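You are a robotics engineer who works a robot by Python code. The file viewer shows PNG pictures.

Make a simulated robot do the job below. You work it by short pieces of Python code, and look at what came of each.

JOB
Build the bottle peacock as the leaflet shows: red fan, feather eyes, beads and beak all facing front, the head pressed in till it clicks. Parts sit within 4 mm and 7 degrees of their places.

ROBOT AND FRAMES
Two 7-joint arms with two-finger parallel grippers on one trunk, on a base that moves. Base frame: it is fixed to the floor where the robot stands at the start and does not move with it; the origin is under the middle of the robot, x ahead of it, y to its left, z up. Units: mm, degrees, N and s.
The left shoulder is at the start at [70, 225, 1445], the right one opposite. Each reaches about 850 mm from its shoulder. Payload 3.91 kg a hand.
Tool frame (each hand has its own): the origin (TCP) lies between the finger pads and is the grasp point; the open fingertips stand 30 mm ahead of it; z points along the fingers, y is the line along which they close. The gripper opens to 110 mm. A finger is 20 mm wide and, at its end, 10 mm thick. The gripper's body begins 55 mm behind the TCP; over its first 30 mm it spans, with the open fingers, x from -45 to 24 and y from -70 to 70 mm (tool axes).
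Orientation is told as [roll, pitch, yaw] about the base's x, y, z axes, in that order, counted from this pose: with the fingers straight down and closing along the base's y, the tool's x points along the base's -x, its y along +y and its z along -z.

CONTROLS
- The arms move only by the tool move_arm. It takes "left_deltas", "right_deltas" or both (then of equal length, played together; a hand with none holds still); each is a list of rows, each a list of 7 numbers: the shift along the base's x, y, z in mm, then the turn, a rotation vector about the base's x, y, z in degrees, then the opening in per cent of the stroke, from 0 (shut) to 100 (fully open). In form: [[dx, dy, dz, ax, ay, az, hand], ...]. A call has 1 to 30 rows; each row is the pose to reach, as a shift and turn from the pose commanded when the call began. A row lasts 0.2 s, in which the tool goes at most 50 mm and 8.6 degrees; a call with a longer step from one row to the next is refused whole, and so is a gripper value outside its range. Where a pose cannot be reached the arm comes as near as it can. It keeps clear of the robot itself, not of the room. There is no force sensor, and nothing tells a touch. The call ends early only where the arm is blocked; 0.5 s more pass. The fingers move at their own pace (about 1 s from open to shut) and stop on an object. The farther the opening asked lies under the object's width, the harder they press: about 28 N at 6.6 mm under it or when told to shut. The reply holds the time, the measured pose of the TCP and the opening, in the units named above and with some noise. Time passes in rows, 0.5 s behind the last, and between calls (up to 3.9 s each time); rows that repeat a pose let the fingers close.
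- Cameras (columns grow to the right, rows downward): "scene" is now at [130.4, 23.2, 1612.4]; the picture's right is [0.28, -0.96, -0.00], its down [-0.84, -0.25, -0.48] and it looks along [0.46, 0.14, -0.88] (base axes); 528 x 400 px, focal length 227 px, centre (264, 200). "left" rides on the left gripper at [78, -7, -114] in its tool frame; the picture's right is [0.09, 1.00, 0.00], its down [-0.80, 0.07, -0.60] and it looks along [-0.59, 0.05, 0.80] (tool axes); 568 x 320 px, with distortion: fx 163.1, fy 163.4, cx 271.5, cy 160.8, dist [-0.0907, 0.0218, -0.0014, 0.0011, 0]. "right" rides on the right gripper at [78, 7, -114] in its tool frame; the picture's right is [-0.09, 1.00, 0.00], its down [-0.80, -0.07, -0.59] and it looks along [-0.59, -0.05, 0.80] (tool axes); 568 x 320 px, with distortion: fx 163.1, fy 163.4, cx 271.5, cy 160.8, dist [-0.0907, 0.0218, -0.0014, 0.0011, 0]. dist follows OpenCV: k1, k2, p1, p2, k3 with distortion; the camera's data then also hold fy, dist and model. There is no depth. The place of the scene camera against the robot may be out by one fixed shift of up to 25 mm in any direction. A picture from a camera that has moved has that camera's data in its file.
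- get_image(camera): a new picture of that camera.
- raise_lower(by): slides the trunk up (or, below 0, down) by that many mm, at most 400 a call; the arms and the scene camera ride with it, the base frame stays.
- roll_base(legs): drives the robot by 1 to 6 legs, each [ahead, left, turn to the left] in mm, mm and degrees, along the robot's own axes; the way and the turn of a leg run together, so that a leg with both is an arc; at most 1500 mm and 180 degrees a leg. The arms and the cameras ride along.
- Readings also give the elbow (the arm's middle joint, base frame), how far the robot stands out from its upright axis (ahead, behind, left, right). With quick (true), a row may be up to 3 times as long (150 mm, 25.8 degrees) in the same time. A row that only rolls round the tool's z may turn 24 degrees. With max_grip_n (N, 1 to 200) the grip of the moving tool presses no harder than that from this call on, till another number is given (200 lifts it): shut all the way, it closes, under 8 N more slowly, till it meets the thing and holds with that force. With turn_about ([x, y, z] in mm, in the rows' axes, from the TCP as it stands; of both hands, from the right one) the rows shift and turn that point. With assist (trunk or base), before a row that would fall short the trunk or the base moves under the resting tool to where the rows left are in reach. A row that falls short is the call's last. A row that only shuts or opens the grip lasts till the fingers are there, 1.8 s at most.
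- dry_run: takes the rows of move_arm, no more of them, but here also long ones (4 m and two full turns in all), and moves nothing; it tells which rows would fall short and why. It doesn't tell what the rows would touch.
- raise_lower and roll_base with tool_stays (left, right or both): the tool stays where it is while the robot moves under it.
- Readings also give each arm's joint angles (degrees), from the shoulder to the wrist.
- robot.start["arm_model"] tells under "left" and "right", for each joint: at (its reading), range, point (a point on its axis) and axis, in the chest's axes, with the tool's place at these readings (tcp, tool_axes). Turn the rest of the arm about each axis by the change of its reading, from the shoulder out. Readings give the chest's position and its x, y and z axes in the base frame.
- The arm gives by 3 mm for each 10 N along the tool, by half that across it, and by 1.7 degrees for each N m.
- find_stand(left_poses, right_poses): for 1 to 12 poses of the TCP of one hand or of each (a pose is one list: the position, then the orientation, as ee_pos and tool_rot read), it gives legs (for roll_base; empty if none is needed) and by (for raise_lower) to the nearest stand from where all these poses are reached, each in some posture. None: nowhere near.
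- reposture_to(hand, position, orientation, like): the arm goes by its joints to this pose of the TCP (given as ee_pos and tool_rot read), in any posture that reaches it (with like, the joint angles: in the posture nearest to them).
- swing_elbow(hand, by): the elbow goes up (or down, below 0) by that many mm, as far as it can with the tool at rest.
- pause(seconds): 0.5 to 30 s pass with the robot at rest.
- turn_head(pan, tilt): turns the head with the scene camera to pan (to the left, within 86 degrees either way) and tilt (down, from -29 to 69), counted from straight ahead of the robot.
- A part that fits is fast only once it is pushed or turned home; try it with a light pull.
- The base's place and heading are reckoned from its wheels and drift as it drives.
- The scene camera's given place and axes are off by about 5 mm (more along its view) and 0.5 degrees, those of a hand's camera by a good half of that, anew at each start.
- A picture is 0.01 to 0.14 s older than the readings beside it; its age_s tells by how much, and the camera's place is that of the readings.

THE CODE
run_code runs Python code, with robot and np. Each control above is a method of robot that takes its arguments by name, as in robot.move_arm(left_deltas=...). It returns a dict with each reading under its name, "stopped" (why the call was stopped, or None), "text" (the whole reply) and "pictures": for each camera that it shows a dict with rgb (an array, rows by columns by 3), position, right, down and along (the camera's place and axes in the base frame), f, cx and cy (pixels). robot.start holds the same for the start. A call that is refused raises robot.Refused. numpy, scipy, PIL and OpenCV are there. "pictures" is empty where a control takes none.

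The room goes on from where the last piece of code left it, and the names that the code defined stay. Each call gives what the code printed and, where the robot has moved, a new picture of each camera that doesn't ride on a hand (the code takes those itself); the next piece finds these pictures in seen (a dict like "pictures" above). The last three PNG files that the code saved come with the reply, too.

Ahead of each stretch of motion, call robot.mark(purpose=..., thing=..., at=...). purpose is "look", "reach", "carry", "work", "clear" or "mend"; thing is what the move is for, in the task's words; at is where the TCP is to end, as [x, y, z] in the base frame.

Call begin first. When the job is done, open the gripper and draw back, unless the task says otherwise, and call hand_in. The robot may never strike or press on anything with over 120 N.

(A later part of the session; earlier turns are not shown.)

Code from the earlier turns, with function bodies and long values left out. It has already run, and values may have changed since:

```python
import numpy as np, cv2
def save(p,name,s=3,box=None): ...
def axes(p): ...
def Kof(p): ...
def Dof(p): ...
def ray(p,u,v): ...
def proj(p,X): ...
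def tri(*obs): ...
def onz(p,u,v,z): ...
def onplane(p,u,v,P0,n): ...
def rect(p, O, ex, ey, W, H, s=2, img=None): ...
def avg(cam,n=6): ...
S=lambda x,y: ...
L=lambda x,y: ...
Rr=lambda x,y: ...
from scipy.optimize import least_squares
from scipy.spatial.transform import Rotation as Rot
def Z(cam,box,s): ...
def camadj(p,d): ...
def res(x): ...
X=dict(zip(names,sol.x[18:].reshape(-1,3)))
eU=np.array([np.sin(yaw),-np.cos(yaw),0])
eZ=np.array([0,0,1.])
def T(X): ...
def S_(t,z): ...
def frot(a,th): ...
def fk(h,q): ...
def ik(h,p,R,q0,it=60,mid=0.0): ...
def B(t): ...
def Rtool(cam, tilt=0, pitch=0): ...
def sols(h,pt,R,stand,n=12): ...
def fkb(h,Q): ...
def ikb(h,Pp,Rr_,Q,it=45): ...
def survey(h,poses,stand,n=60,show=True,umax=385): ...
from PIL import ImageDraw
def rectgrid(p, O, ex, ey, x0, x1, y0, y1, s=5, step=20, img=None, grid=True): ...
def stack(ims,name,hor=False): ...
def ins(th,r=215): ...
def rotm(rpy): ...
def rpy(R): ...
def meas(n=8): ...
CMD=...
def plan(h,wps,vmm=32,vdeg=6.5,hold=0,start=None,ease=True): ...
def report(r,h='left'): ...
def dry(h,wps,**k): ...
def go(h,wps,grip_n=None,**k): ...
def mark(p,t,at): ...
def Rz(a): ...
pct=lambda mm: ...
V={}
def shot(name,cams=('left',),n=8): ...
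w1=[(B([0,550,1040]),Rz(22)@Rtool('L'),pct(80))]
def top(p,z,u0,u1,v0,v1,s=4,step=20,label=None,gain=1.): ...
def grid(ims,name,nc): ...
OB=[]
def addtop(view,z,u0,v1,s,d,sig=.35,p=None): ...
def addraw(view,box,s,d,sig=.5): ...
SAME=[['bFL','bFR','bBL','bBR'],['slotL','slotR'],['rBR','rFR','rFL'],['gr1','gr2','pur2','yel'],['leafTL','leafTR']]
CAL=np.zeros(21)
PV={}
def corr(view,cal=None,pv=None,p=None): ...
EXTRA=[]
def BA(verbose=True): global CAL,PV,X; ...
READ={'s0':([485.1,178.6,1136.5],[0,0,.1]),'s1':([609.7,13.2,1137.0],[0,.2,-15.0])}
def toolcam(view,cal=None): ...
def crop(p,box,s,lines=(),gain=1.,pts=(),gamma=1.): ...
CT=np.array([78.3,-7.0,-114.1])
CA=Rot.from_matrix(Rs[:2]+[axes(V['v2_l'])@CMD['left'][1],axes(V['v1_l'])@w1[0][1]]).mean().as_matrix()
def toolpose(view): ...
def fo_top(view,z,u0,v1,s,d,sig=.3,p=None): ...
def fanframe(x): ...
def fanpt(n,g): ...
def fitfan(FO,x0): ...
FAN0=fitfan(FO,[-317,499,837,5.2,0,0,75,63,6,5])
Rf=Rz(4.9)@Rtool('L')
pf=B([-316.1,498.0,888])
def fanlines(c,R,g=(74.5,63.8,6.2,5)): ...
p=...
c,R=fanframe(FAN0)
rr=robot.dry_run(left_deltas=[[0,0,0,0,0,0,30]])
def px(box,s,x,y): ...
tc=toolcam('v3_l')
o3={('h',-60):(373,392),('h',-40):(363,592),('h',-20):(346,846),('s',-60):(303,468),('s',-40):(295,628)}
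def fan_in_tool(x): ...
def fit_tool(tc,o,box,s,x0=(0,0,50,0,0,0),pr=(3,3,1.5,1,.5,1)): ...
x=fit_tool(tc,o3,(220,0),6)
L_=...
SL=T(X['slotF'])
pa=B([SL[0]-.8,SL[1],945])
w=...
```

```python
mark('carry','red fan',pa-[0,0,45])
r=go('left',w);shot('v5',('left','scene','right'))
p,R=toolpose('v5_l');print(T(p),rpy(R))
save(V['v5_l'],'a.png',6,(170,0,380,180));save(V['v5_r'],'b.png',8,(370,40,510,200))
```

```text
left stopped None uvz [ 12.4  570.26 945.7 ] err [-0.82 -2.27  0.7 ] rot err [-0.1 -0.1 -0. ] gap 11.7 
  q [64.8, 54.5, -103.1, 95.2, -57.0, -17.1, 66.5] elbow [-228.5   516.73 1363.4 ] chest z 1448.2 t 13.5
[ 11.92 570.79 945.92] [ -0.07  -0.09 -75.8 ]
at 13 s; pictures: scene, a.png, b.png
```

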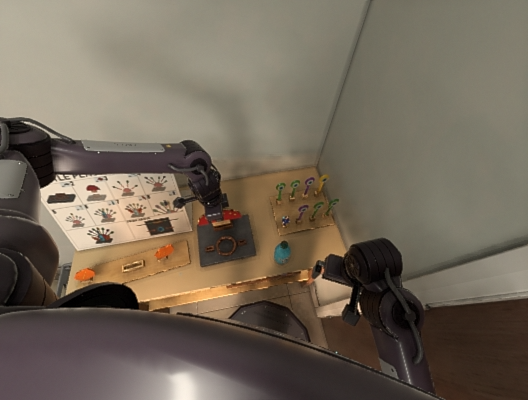

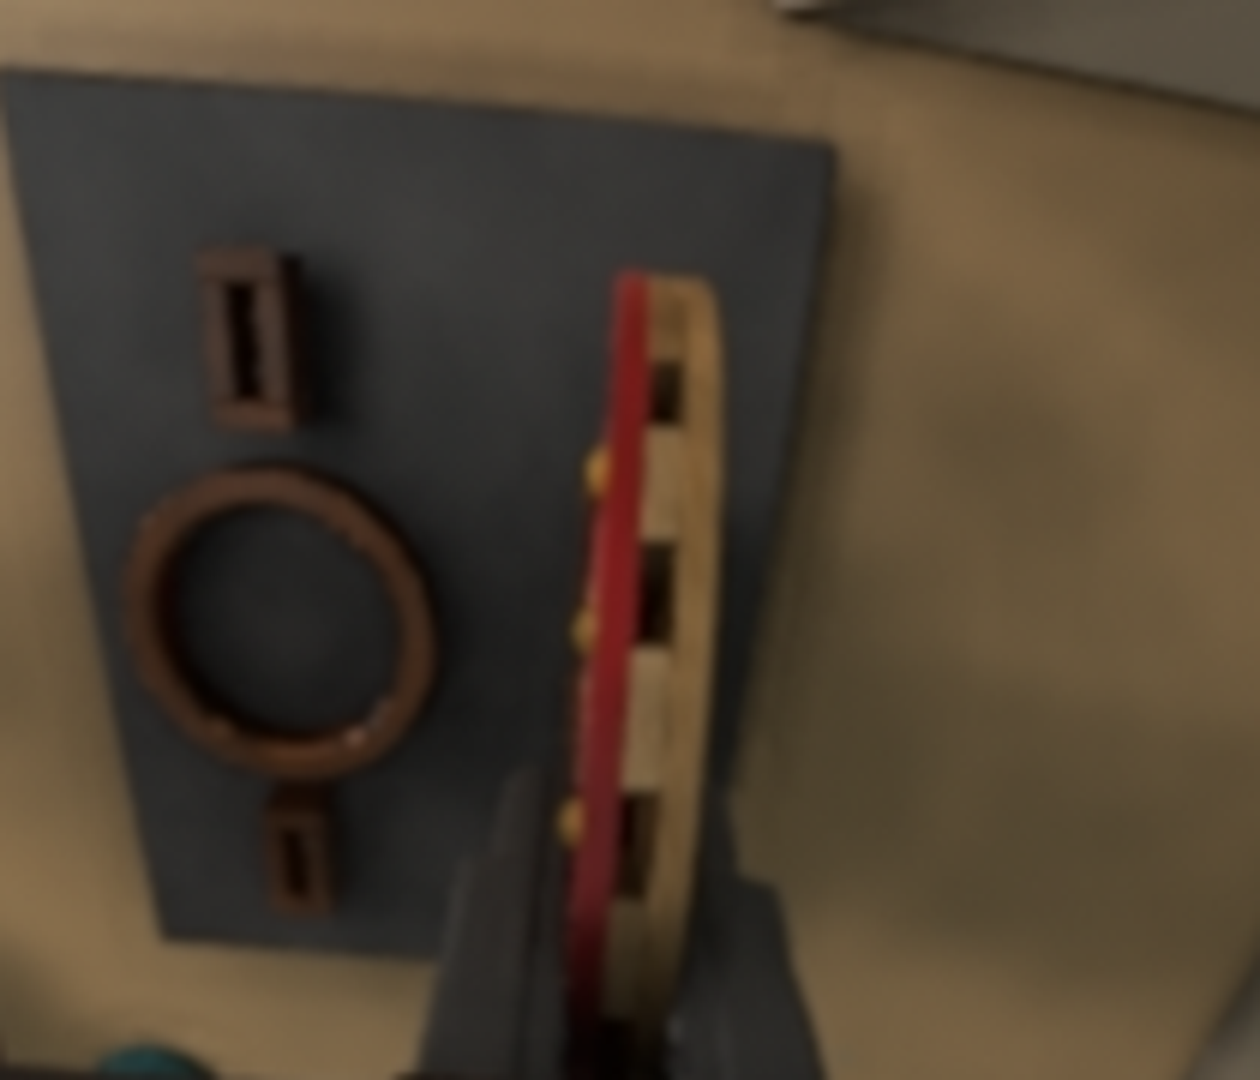

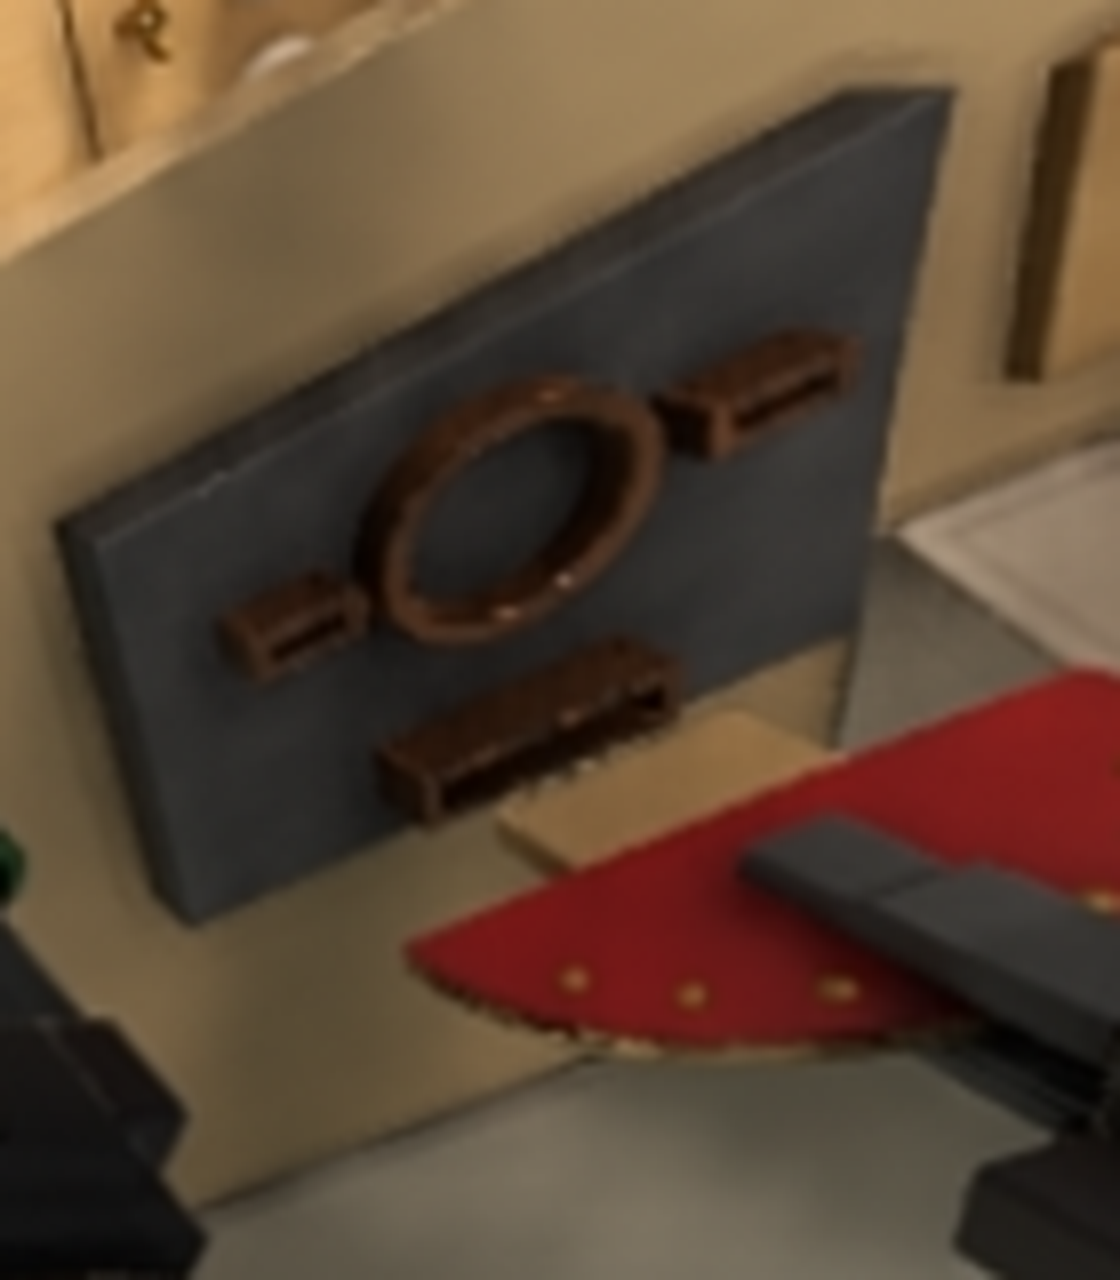

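```python
BIAS=B([-1.0,-2.0,0.3])
RAW={k:dict(v) for k,v in V.items()}
def setview(k,p,R):
    q=V[k];q['position']=p+R@CT;q['right'],q['down'],q['along']=CA@R.T;q['tool']=(p,R)
hist={'v1':(w1[0][0],w1[0][1],[-1.23,-2.81,.1],[.04,-.09,-.2]),'v2':(B([-300,499,985]),Rz(5.2)@Rtool('L'),[-.34,-1.86,-.9],[-.22,.18,.4]),'v3':(pf,Rf,[-.9,-1.5,.4],[.03,-.3,0]),'v4':(pf,Rf,[-1.3,-1.7,1.],[.03,-.3,0]),'v5':(pa,Rtool('L'),[-.82,-2.27,.7],[-.1,-.1,0])}
for k,(p,R,e,er) in hist.items():
    pc,Rc=toolpose(RAW[k+'_l']);ec=np.degrees(Rot.from_matrix(Rc@R.T).as_rotvec())
    print(k,T(pc-p),e,T(ec),er)
    setview(k+'_l',p+.35*BIAS+.5*B(e)+.15*(pc-p),Rot.from_rotvec(np.radians(.35*B(er)+.25*ec)).as_matrix()@R)
for k in('s0','s1'):
    pc,Rc=toolpose(RAW[k+'_l']);p,e=READ[k];setview(k+'_l',.7*np.array(p)+.3*pc,Rot.from_matrix([Rc,rotm(e)]).mean().as_matrix())
CMD['left'][0]=CMD['left'][0]+BIAS
LAST={}
_go=go
def go(h,wps,**k):
    r=_go(h,wps,**k);LAST['r']=r;return r
def shot(name,cams=('left',),n=8,wc=.35):
    for c in cams:
        k=name+'_'+c[0];V[k]=avg(c,n);RAW[k]=dict(V[k])
        if c=='left':
            r=LAST['r'];p,R=CMD['left'][:2];pc,Rc=toolpose(RAW[k]);pr=np.array(r['left_ee_pos']);Rr_=rotm(r['left_tool_rot'])
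            setview(k,wc*p+(1-wc)*(.77*pr+.23*pc),Rot.from_matrix([R,Rr_,Rc]).mean(weights=[wc,(1-wc)*.6,(1-wc)*.4]).as_matrix())
            V[k]['gap']=r['left_finger_gap'];print('  cam-derived err',T(pc-p),T(np.degrees(Rot.from_matrix(Rc@R.T).as_rotvec())))
grid([top(corr('v5_l'),821.4,-105,135,420,620,3,label='v5_l',gain=1.6),top(corr('v5_r'),821.4,-105,135,420,620,3,label='v5_r',gain=1.6),top(corr('v5_l'),840,-70,100,440,600,4,label='v5_l',gain=2),top(corr('v5_r'),840,-70,100,440,600,4,label='v5_r',gain=2)],'a.png',2)
PC={k:corr(k) for k in('v5_l','v5_r','v5_s')}
stack([rectgrid(corr(k),B([0,566.5,0]),eU,eZ,-70,100,820,980,4.5,10,img=np.clip(V[k]['rgb']*1.5,0,255).astype(np.uint8)) for k in('v5_r','v5_s')],'b.png',True)
```

```text
v1 [-1.33 -0.54  0.6 ] [-1.23, -2.81, 0.1] [ 0.15 -0.16 -0.08] [0.04, -0.09, -0.2]
v2 [-0.4   0.41 -0.03] [-0.34, -1.86, -0.9] [-0.02  0.09  0.22] [-0.22, 0.18, 0.4]
v3 [-1.26 -2.83  0.38] [-0.9, -1.5, 0.4] [ 0.19 -0.32 -0.  ] [0.03, -0.3, 0]
v4 [-0.67 -0.99  0.07] [-1.3, -1.7, 1.0] [ 0.2  -0.24  0.04] [0.03, -0.3, 0]
v5 [-1.3  -1.74  0.92] [-0.82, -2.27, 0.7] [-0.07 -0.09  0.1 ] [-0.1, -0.1, 0]
at 13 s; pictures: a.png, b.png
```

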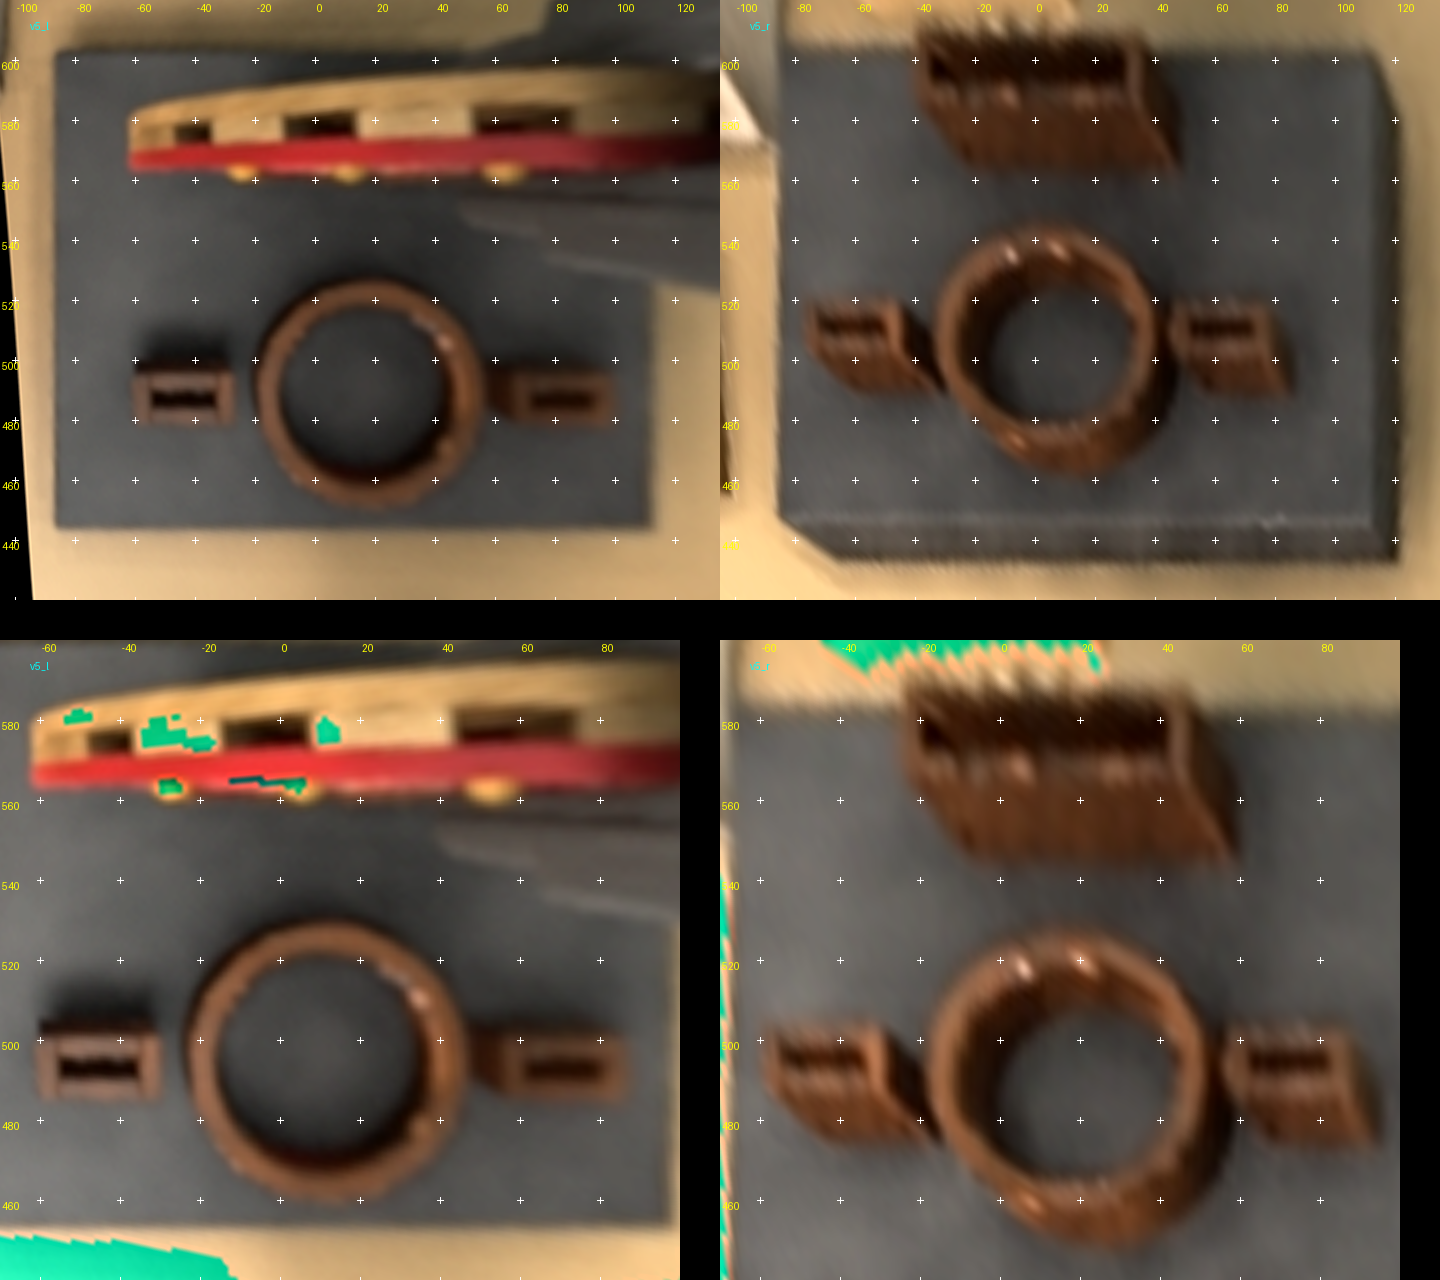

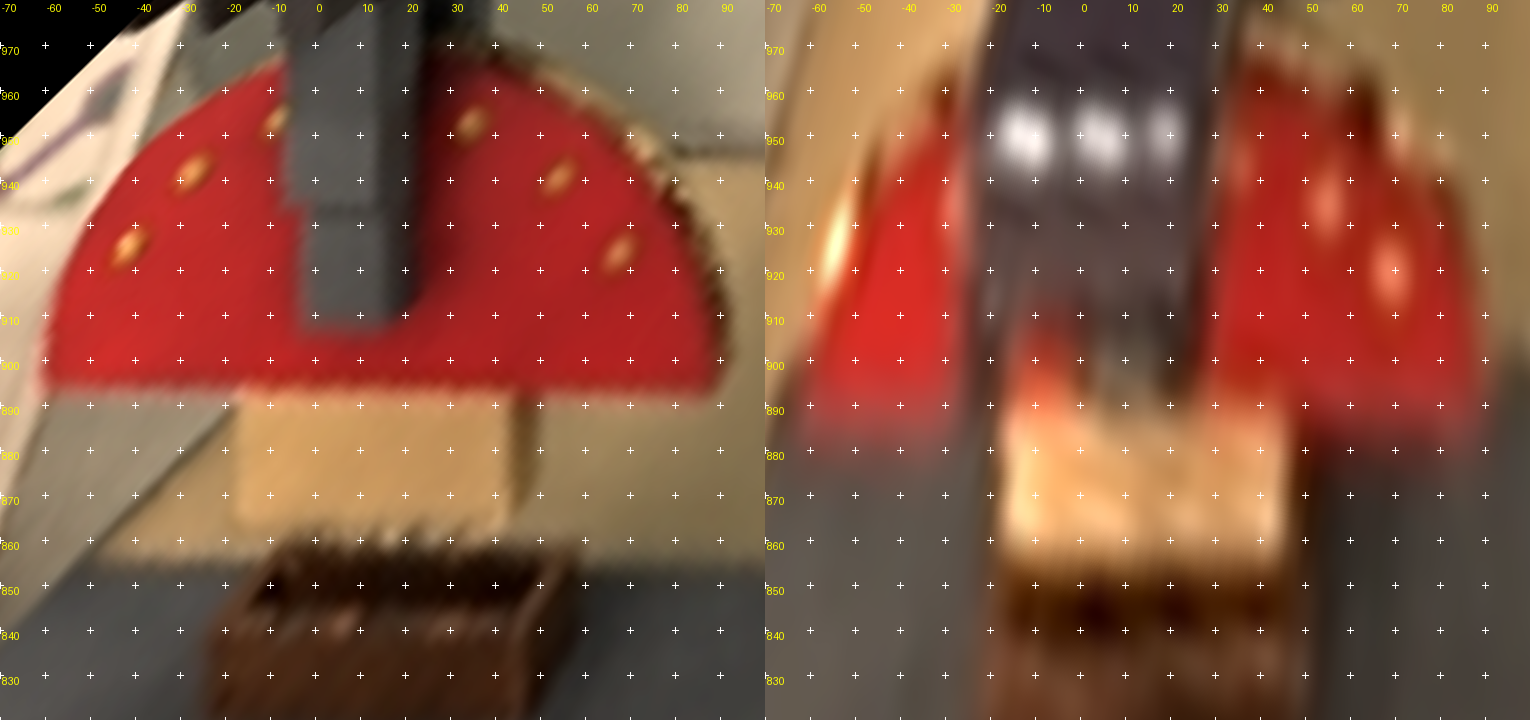

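```python
addtop('v5_l',821.4,-105,620,3,dict(bFL=(55,528),bFR=(655,530),bBL=(55,50)),.35,PC['v5_l'])
addtop('v5_l',840,-70,600,4,dict(slotL=(99,428),slotR=(569,428),ring=(329,424)),.25,PC['v5_l'])
addtop('v5_r',821.4,-105,620,3,dict(bFL=(59,517),bFR=(651,521),bBL=(60,47),bBR=(652,50)),.35,PC['v5_r'])
addtop('v5_r',840,-70,600,4,dict(slotL=(102,416),slotR=(570,421),slotF=(324,77)),.3,PC['v5_r'])
def addfront(view,v,u0,z1,s,d,sig=.35,p=None):
    for n,(x,y) in d.items():
        uv=proj(p or V[view],B([u0+x/s,v,z1-y/s]));OB.append((view,n,uv[0],uv[1],sig))
addfront('v5_r',566.5,-70,980,4.5,{'st-60':(127,247),'st-40':(191,172),'st40':(559,178),'st60':(619,254)},.3,PC['v5_r'])
addfront('v5_s',566.5,-70,980,4.5,{'st40':(562,203),'st60':(625,272)},.3,PC['v5_s'])
addraw('v5_l',(170,0),6,{'st-60':(596,469),'st-40':(583,630)},.5)
HO={-60:px((170,0),6,665,393),-40:px((170,0),6,656,594),-20:px((170,0),6,638,846)}
def ex_tool(cal,Xs):
    tc=toolcam('v5_l',cal);r=[]
    for a,uv in HO.items():
        P_=np.array([-.8-74.5*np.sin(np.radians(a)),0,50.1-74.5*np.cos(np.radians(a))]);r.append((proj(tc,P_)-uv)[0]/.3)
    return np.array(r)
def ex_sym(cal,Xs):
    c=(Xs['bFL']+Xs['bFR']+Xs['bBL']+Xs['bBR'])/4;e=Xs['bFR']+Xs['bBR']-Xs['bFL']-Xs['bBL'];e/=np.linalg.norm(e);n=np.cross(eZ,e)
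    return np.array([(Xs['slotF']-c)@e,(Xs['ring']-c)@e,(Xs['slotL']+Xs['slotR']-2*c)@e,(Xs['slotL']-Xs['slotR'])@n,(Xs['ring']-Xs['slotR'])@n,(Xs['bFL']-Xs['bBL'])@e,(Xs['bFR']-Xs['bBR'])@e,(Xs['bFL']-Xs['bFR'])@n])/.2
EXTRA[:]=[ex_tool,ex_sym]
def BA(verbose=True):
    global CAL,PV,X
    nm=sorted({o[1] for o in OB});nm=[n for n in nm if sum(o[1]==n for o in OB)>1];ob=[o for o in OB if o[1] in nm];vw=sorted({o[0] for o in ob})
    X0=np.array([tri(*[(corr(o[0]),o[2],o[3]) for o in ob if o[1]==n])[0] for n in nm])
    grp={k:(np.array([nm.index(o[1]) for o in ob if o[0]==k],int),np.array([o[2:4] for o in ob if o[0]==k]).reshape(-1,2),np.array([o[4] for o in ob if o[0]==k])) for k in vw}
    sc=np.array([1.8,1.8,4]+[.25]*3+[1.8,1.8,4]+[.25]*3+[15]*3+[.5]*3+[4,4,.4]);sv=np.array([[.4]*3+[.12]*3 if k[-1]=='l' else [.9]*3+[.14]*3 for k in vw])
    def f(x):
        cal=x[:21];pv=x[21:21+6*len(vw)].reshape(-1,6);Xs=x[21+6*len(vw):].reshape(-1,3);r=[]
        for j,k in enumerate(vw):
            idx,uv,sg=grp[k];r.append(((proj(corr(k,cal,pv[j]),Xs[idx])-uv)/sg[:,None]).ravel())
        r.append(cal/sc);r.append((pv/sv).ravel())
        for g in SAME:
            z=Xs[[nm.index(n) for n in g if n in nm],2];r.append((z-z.mean())/.2)
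        for e in EXTRA: r.append(e(cal,dict(zip(nm,Xs))))
        return np.concatenate(r)
    s=least_squares(f,np.r_[CAL,np.ravel([PV.get(k,np.zeros(6)) for k in vw]),X0.ravel()],loss='soft_l1',f_scale=1.5,max_nfev=25)
    CAL=s.x[:21];PV=dict(zip(vw,s.x[21:21+6*len(vw)].reshape(-1,6)));X=dict(zip(nm,s.x[21+6*len(vw):].reshape(-1,3)))
    sd=np.sqrt(np.diag(np.linalg.inv(s.jac.T@s.jac)));SD=dict(zip(nm,sd[21+6*len(vw):].reshape(-1,3)))
    print('cal',CAL[:18].reshape(3,6),CAL[18:],'\nsd',sd[:18].reshape(3,6),'rms',np.sqrt(np.mean(s.fun**2)))
    for n in nm:
        if verbose is True or (verbose and any(n.startswith(x) for x in verbose)): print(n,T(X[n]),SD[n])
    for o in ob:
        e=proj(corr(o[0]),X[o[1]])-o[2:4]
        if np.linalg.norm(e)>2.3*o[4]: print('  resid',o[0],o[1],e)
BA()
def tool_of(view):
    # tool pose implied by the fitted view
    c=corr(view);t=toolcam(view);R=axes(c).T@axes(t);return c['position']-R@t['position'],R
p,R=tool_of('v5_l');x=fit_tool(toolcam('v5_l'),{('h',-60):(665,393),('h',-40):(656,594),('h',-20):(638,846),('s',-60):(596,469),('s',-40):(583,630)},(170,0),6,pr=(3,.1,1.5,.1,.3,.1))
c,Rr_=fan_in_tool(x);print(T(p),rpy(R),'tab end',T(p+R@(c+Rr_@[0,0,-30])),'cmd',T(CMD['left'][0]))
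```

```text
cal [[ -0.49  -0.75   6.28   0.03  -0.17  -0.12]
 [  0.51   1.24  -4.91   0.37  -0.14  -0.22]
 [ -1.76 -18.94  -4.1    0.16   0.36   0.07]] [ 0.27  2.47 -0.15] 
sd [[0.32 1.45 2.54 0.14 0.14 0.14]
 [1.38 1.62 2.96 0.19 0.17 0.17]
 [3.99 4.79 3.8  0.32 0.29 0.19]] rms 0.5070201664037042
bBL [-87.17 603.68 821.64] [0.83 1.12 2.67]
bBR [111.48 603.55 821.65] [0.98 0.97 2.67]
bFL [-87.2  445.53 821.66] [0.98 1.15 2.65]
bFR [111.39 445.42 821.7 ] [1.09 0.99 2.66]
bottle [200.72 419.77 945.61] [1.6  2.   3.61]
frFL [213.64 502.36 800.46] [1.76 2.   5.22]
gr1 [242.18 626.78 936.26] [1.91 1.55 3.41]
gr2 [296.31 624.72 936.27] [2.46 2.07 3.41]
leaf [-109.35  589.85  801.77] [0.98 1.34 3.  ]
leafBL [-527.97  601.82  806.53] [2.48 8.57 8.57]
leafTL [-519.75  751.1  1065.92] [2.79 5.41 3.73]
leafTR [-104.47  740.01 1065.91] [2.38 3.11 3.73]
pur2 [350.69 624.16 936.28] [2.59 2.37 3.41]
rBR [-132.64  557.74  807.71] [0.91 1.19 2.74]
rFL [-501.65  437.11  807.67] [1.78 2.73 2.74]
rFR [-124.75  467.45  807.63] [1.06 1.25 2.73]
ring [ 12.13 494.35 837.28] [0.89 0.98 2.72]
slotF [ 12.2  572.06 844.96] [0.88 0.96 2.72]
slotL [-46.12 494.39 840.54] [0.87 1.05 2.61]
slotR [ 70.27 494.33 840.48] [0.93 0.95 2.61]
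spot [-162.47  439.69  799.81] [1.12 1.61 2.88]
st-40 [-28.29 563.06 943.78] [0.74 1.05 2.59]
st-60 [-42.49 563.15 927.05] [0.75 1.07 2.61]
st40 [ 53.72 562.41 943.29] [3.29 3.02 3.73]
st60 [ 66.97 562.91 926.37] [3.44 3.   3.95]
wingRtip [-156.19  512.37  911.01] [1.55 1.97 3.48]
yel [404.84 624.26 936.27] [2.7  2.58 3.41]
  resid v5_r slotF [ 0.03 -0.82]
[-0.53 -0.04 50.71  0.   -0.06 -0.06] [0.27 0.09 0.65 0.08 0.27 0.09] 0.8311073118715574
[ 12.26 570.24 945.26] [ -0.08  -0.04 -75.9 ] tab end [ 12.87 570.09 864.56] cmd [ 12.22 570.53 945.3 ]
at 13 s; pictures: none, as the robot has not moved
```

```python
pb=CMD['left'][0]+B([-.6,1.7,0]);RL=Rtool('L')
def atz(p,z): return np.array([p[0],p[1],z])
r=go('left',[(atz(pb,932),RL,0,12),(atz(pb,921),RL,0,5)]);shot('v6',('left','right'))
stack([crop(corr('v5_l'),(220,0,330,200),4,[],1.5),crop(corr('v6_l'),(220,0,330,200),4,[],1.5)],'a.png',True)
stack([rectgrid(corr(k),B([0,566,0]),eU,eZ,-70,100,820,960,5,10,img=np.clip(V[k]['rgb']*1.5,0,255).astype(np.uint8)) for k in('v6_r',)],'b.png',True)
```

```text
left stopped None uvz [ 10.63 573.08 920.2 ] err [-0.99  0.84 -0.8 ] rot err [-0.1 -0.2  0.1] gap 11.7 
  q [64.2, 51.9, -106.1, 91.1, -53.1, -16.2, 65.3] elbow [-216.22  519.22 1354.6 ] chest z 1444.3 t 15.3
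  cam-derived err [0.77 0.47 1.18] [-0.02 -0.21  0.11]
at 15 s; pictures: scene, a.png, b.png
```

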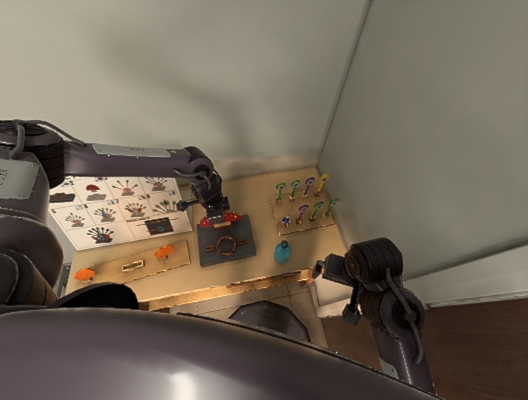

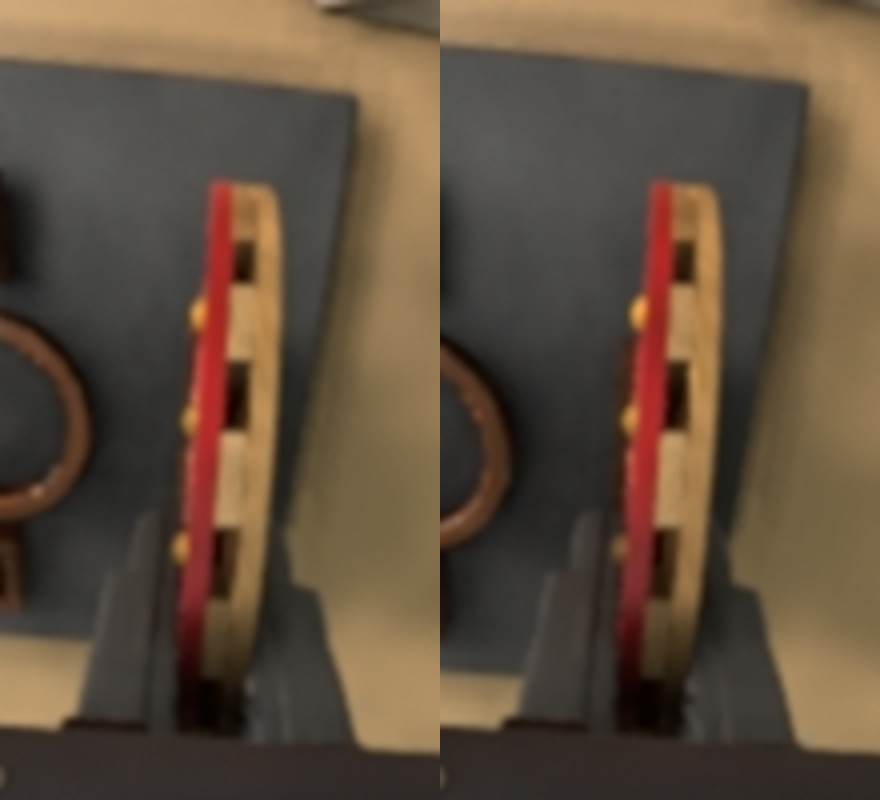

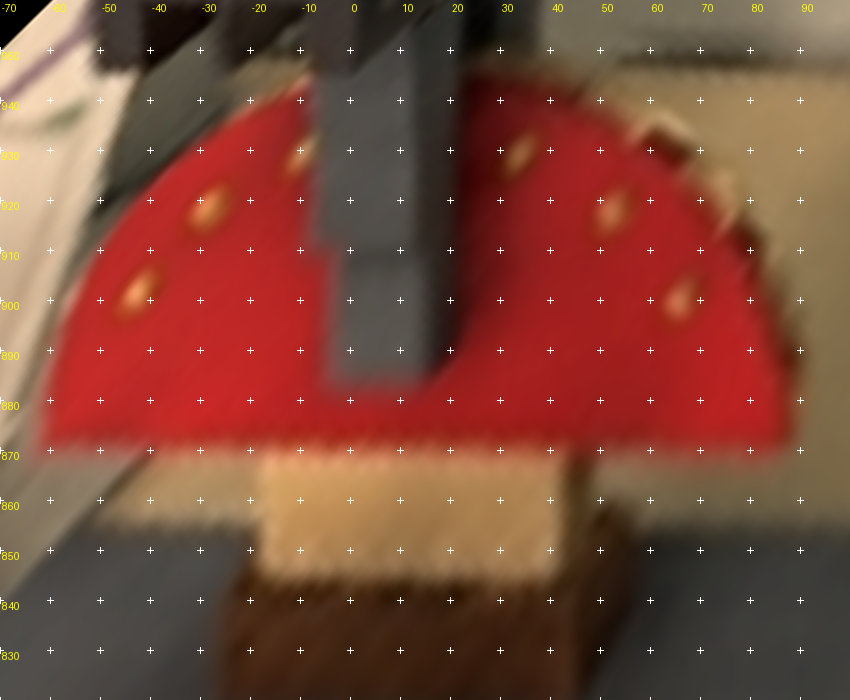

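```python
r=go('left',[(atz(pb,906),RL,0,8),(atz(pb,900.5),RL,0,3)]);shot('v7',('left','right'))
stack([crop(corr('v6_l'),(220,0,330,200),4,[],1.5),crop(corr('v7_l'),(220,0,330,200),4,[],1.5)],'a.png',True)
stack([rectgrid(corr(k),B([0,566,0]),eU,eZ,-70,100,820,960,5,10,img=np.clip(V[k]['rgb']*1.5,0,255).astype(np.uint8)) for k in('v7_r',)],'b.png',True)
```

```text
left stopped None uvz [ 11.58 572.32 904.7 ] err [-0.05  0.09  4.2 ] rot err [ 0.1 -0.3  0.3] gap 11.7 
  q [62.2, 50.4, -106.4, 88.3, -50.7, -16.3, 63.9] elbow [-209.7   517.68 1345.8 ] chest z 1445.3 t 16.5
  cam-derived err [0.06 0.32 3.89] [ 0.3  -0.33  0.19]
at 16 s; pictures: scene, a.png, b.png
```

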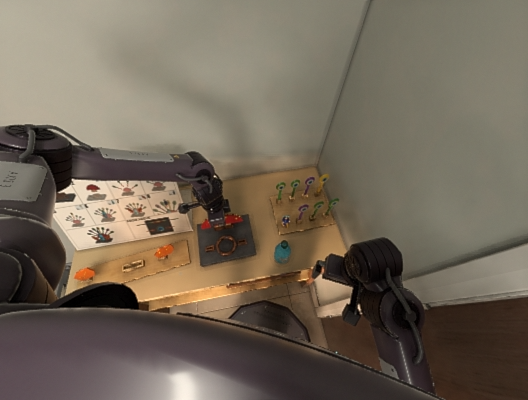

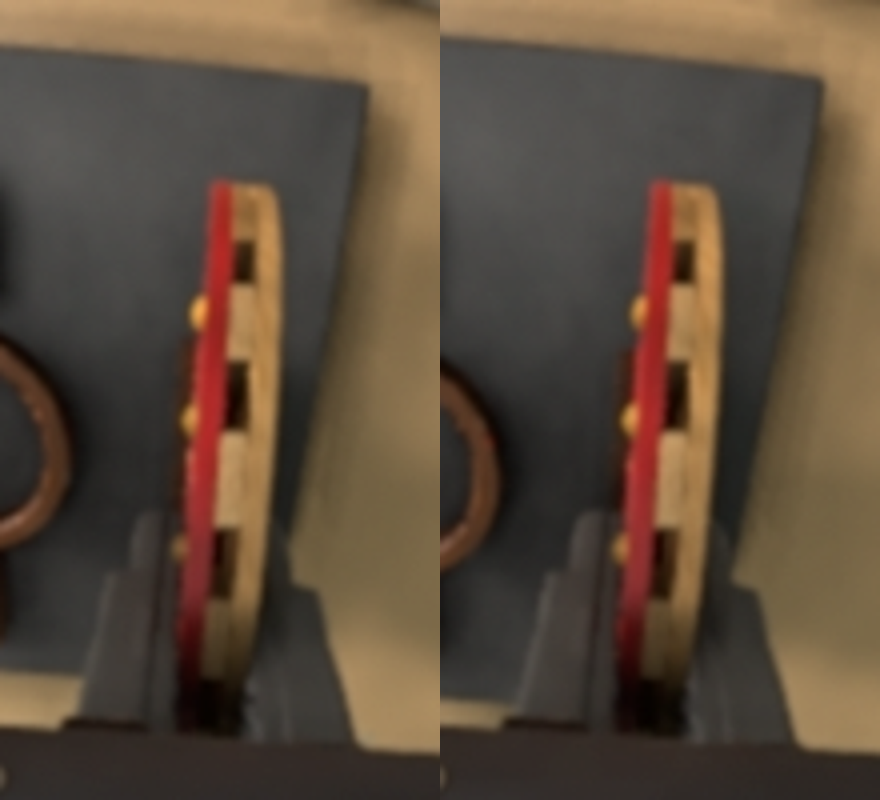

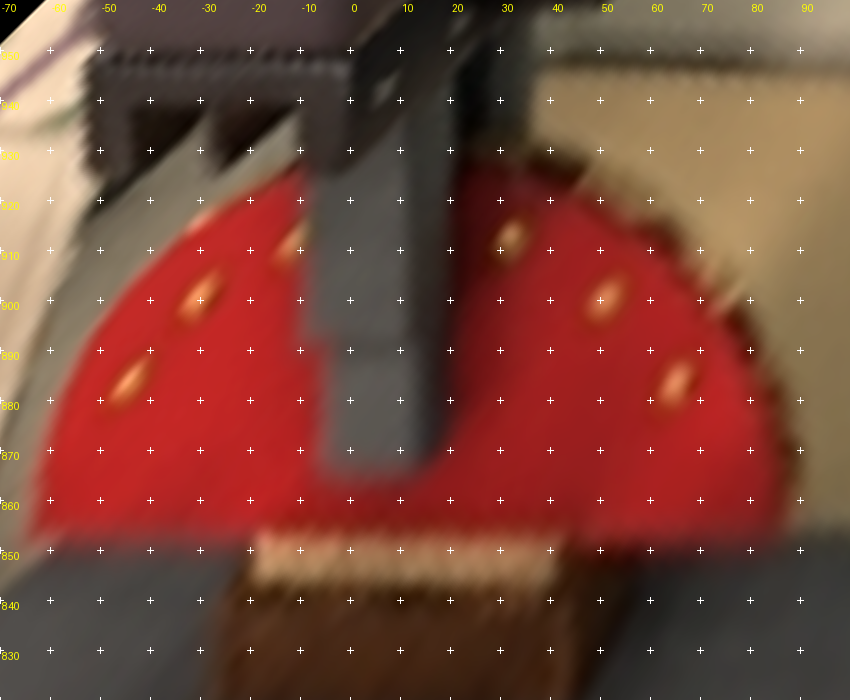

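```python
mark('work','red fan',atz(pb,903))
r=go('left',[(atz(pb,896.5),RL,0,2)]);shot('v8',('left','right'),wc=0)
stack([crop(corr('v7_l'),(180,0,330,200),4,[],1.5),crop(corr('v8_l'),(180,0,330,200),4,[],1.5)],'a.png',True)
stack([crop(V[k],(400,100,520,190),6,gain=1.5) for k in('v7_r','v8_r')],'b.png',True)
```

```text
left stopped None uvz [ 11.65 572.61 904.6 ] err [0.03 0.38 8.1 ] rot err [ 0.  -0.3  0.3] gap 11.7 
  q [62.2, 50.2, -106.3, 87.6, -50.9, -15.8, 63.6] elbow [-208.83  517.46 1345.  ] chest z 1446.5 t 17.0
  cam-derived err [ 0.34 -0.04  7.96] [ 0.06 -0.26  0.2 ]
at 17 s; pictures: scene, a.png, b.png
```

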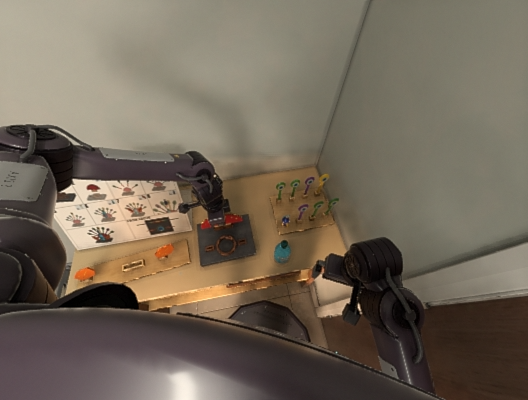

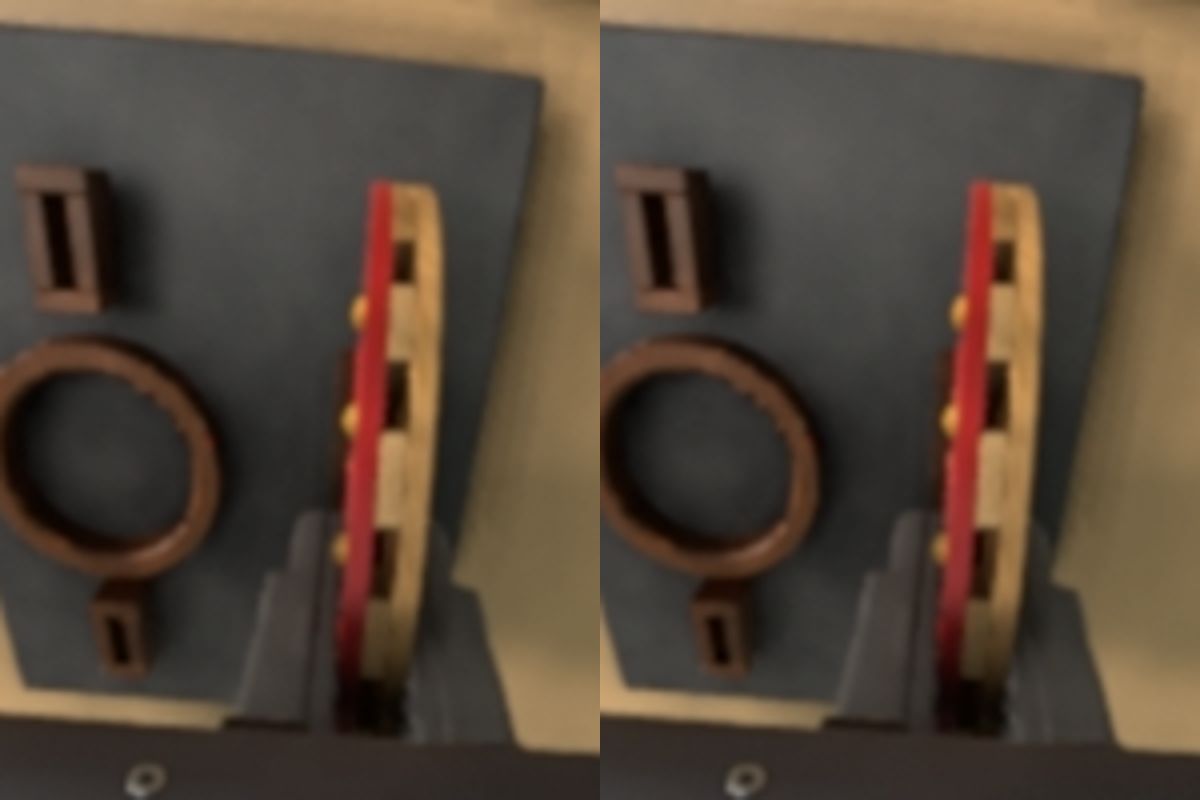

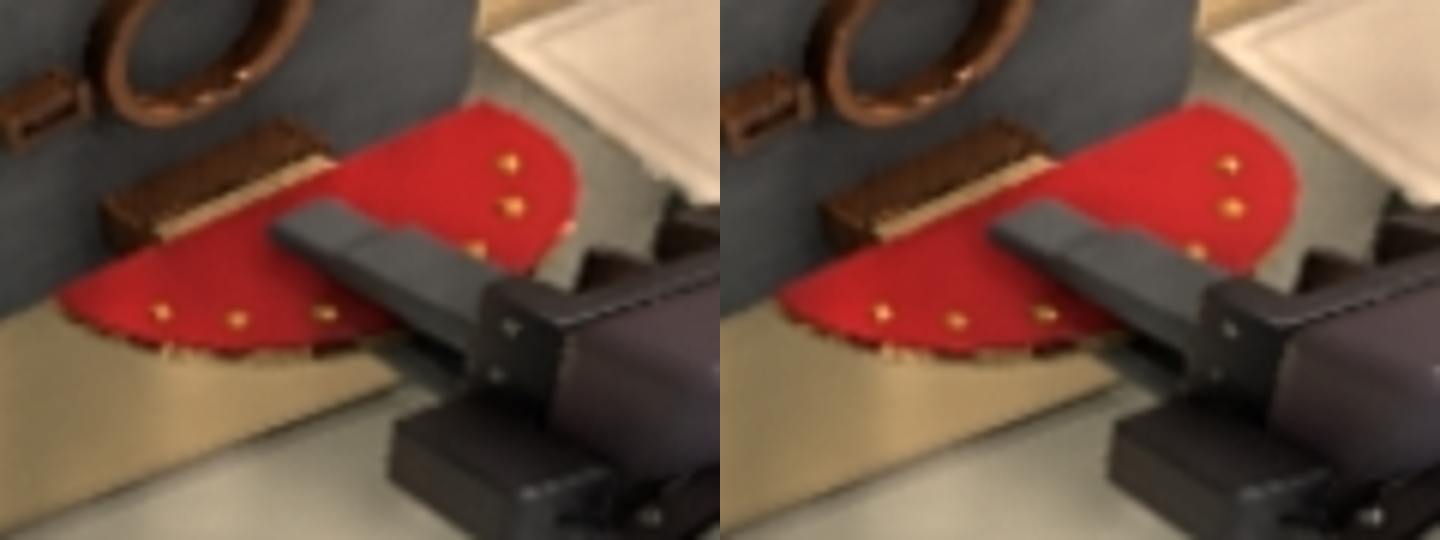

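```python
mark('clear','red fan',atz(pb,1000))
r=go('left',[(atz(pb,904),RL,0,8)],ease=False)
r=go('left',[(atz(pb,904),RL,pct(36))])
r=go('left',[(atz(pb,960),RL,pct(36),25),(B([50,580,1005]),Rtool('L',-4),pct(36))]);shot('v9',('left','right','scene'))
mark('reach','green feather',B([242,632,950]))
r=go('left',[(B([215,631,1020]),Rtool('L',-20),pct(36))]);shot('v10',('left','scene'))
save(V['v9_l'],'a.png',6,(170,0,380,180));save(V['v10_l'],'b.png',6,(150,0,380,200))
```

```text
left stopped None uvz [ 12.11 571.98 904.2 ] err [ 0.49 -0.25  0.2 ] rot err [-0.4 -0.3 -0. ] gap 11.7 
  q [62.2, 50.5, -106.1, 88.2, -51.1, -15.9, 63.7] elbow [-212.25  515.75 1345.5 ] chest z 1444.9 t 17.6
left stopped None uvz [ 10.44 573.12 905.9 ] err [-1.19  0.89  1.9 ] rot err [-0.3 -0.3  0.1] gap 35.6 
  q [62.2, 50.6, -106.1, 88.1, -51.1, -15.7, 63.6] elbow [-212.25  515.75 1345.5 ] chest z 1445.3 t 18.3
left stopped None uvz [  51.89  580.14 1006.2 ] err [1.89 0.14 1.2 ] rot err [-0.1  -0.1   0.19] gap 35.6 
  q [72.2, 55.1, -100.7, 100.8, -62.8, -13.3, 71.9] elbow [-226.17  522.75 1381.  ] chest z 1445.2 t 20.0
  cam-derived err [ 0.09 -0.28  1.28] [-0.04 -0.03  0.18]
left stopped None uvz [ 215.88  630.81 1020.4 ] err [ 0.88 -0.19  0.4 ] rot err [ 0.  -0.1  0.1] gap 35.6 
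  q [70.9, 36.4, -94.2, 79.1, -52.5, -4.8, 67.5] elbow [-134.71  541.64 1359.  ] chest z 1446.5 t 22.1
  cam-derived err [0.07 0.41 0.  ] [ 0.08 -0.12  0.11]
at 22 s; pictures: scene, a.png, b.png
```

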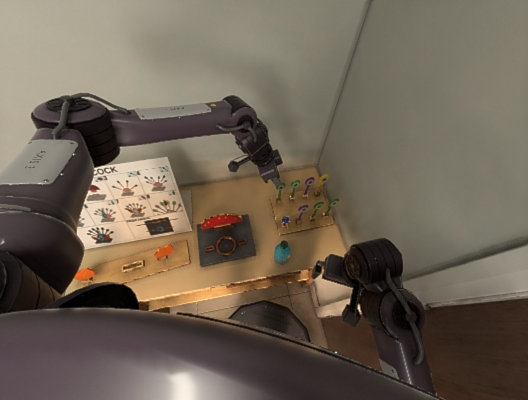

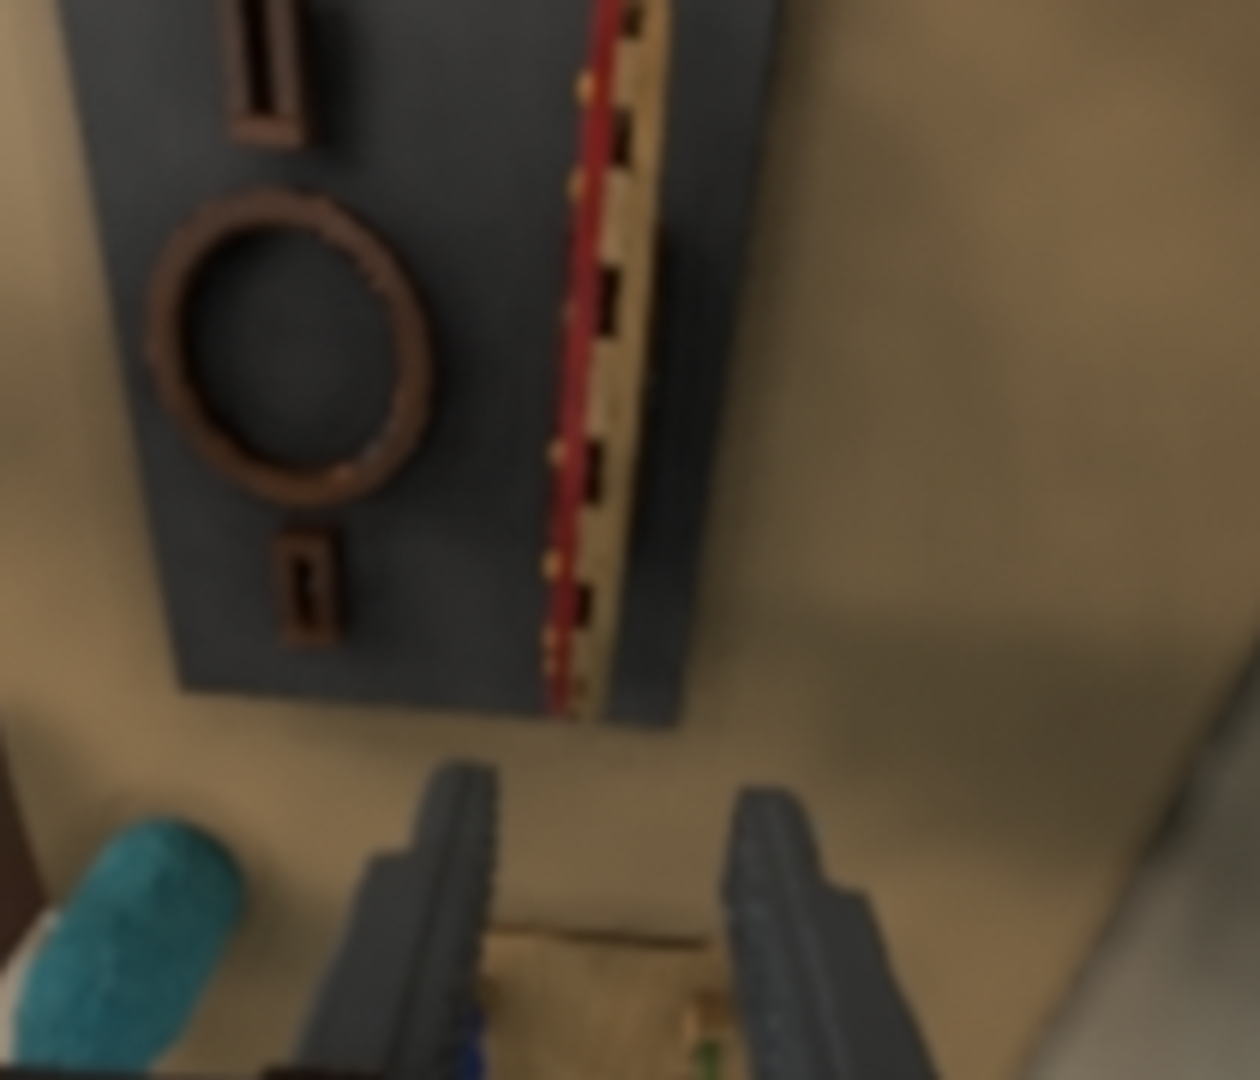

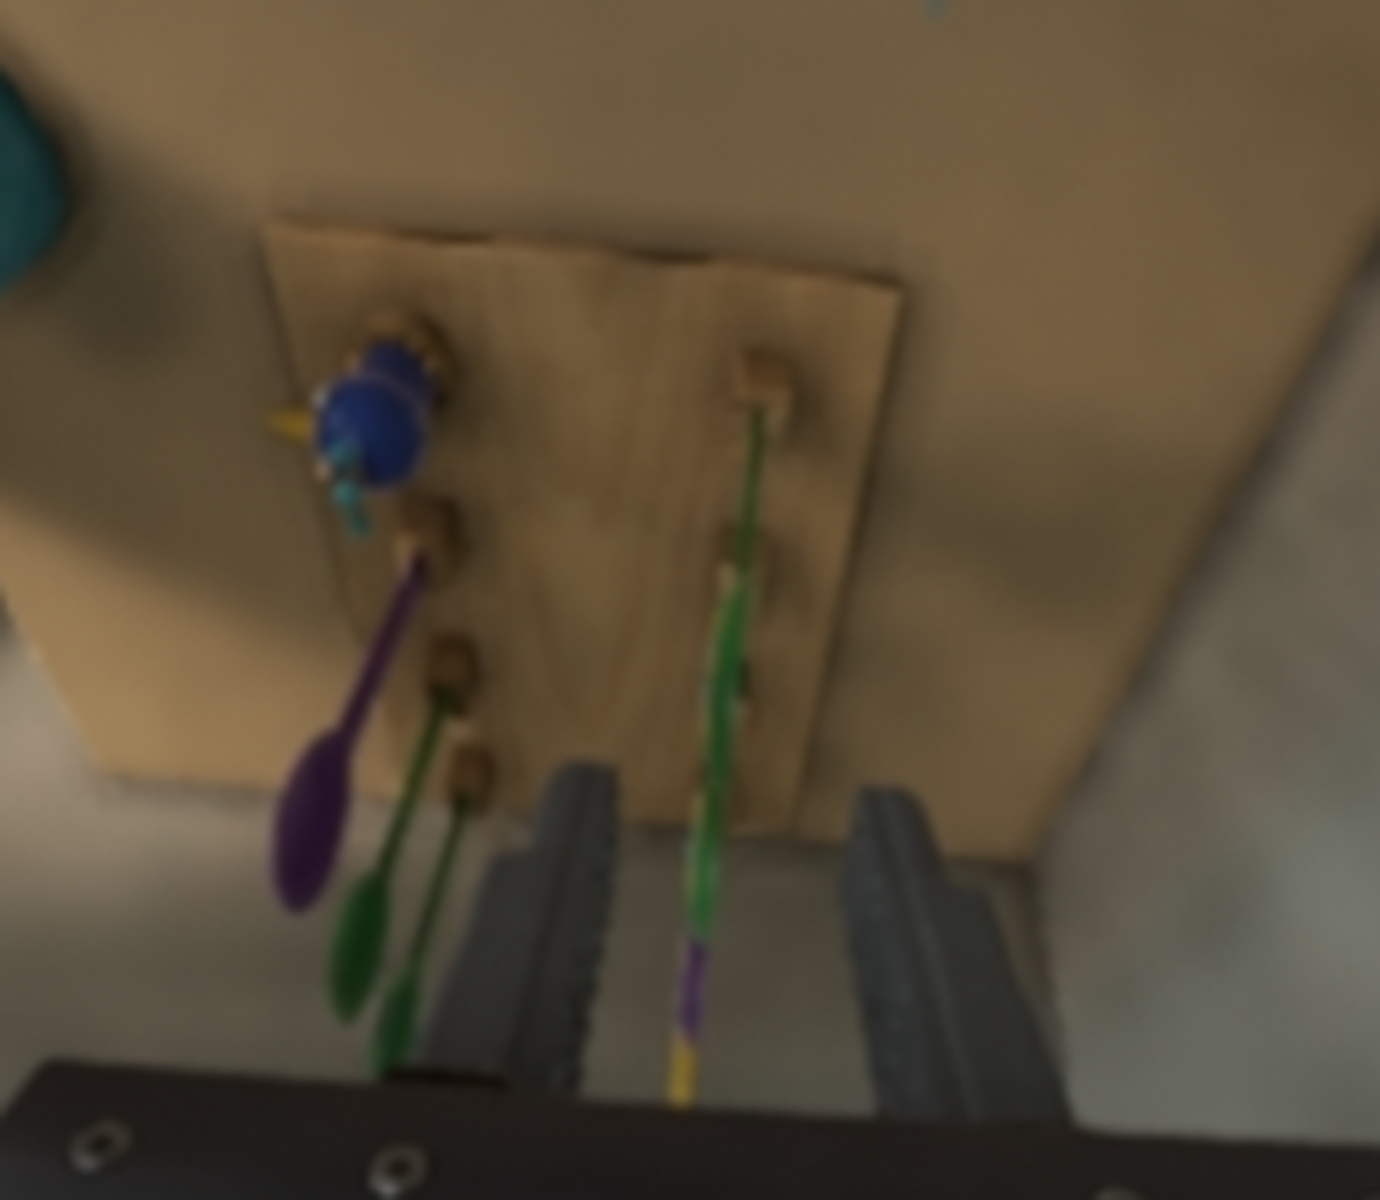

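```python
PC={k:corr(k) for k in V}
def front(p,v,u0,u1,z0,z1,s=4,step=20,gain=1.4,label=None):
    im=rectgrid(p,B([0,v,0]),eU,eZ,u0,u1,z0,z1,s,step,img=np.clip(p['rgb']*float(gain),0,255).astype(np.uint8))
    if label: ImageDraw.Draw(im).text((30,20),label,fill=(0,255,255))
    return im
grid([top(PC[k],807.7,195,445,490,680,3,label=k,gain=1.6) for k in('v10_l','s1_l','v9_s','s0_l')],'a.png',2)
grid([front(PC[k],v,200,440,790,990,3,label=f'{k} v={v}') for k,v in(('v9_s',628),('s0_s',628),('v9_s',533),('v10_l',533))],'b.png',2)
crop(PC['v10_l'],(250,45,300,195),9,gain=1.8).save('c.png')
```

```text
at 22 s; pictures: a.png, b.png, c.png
```

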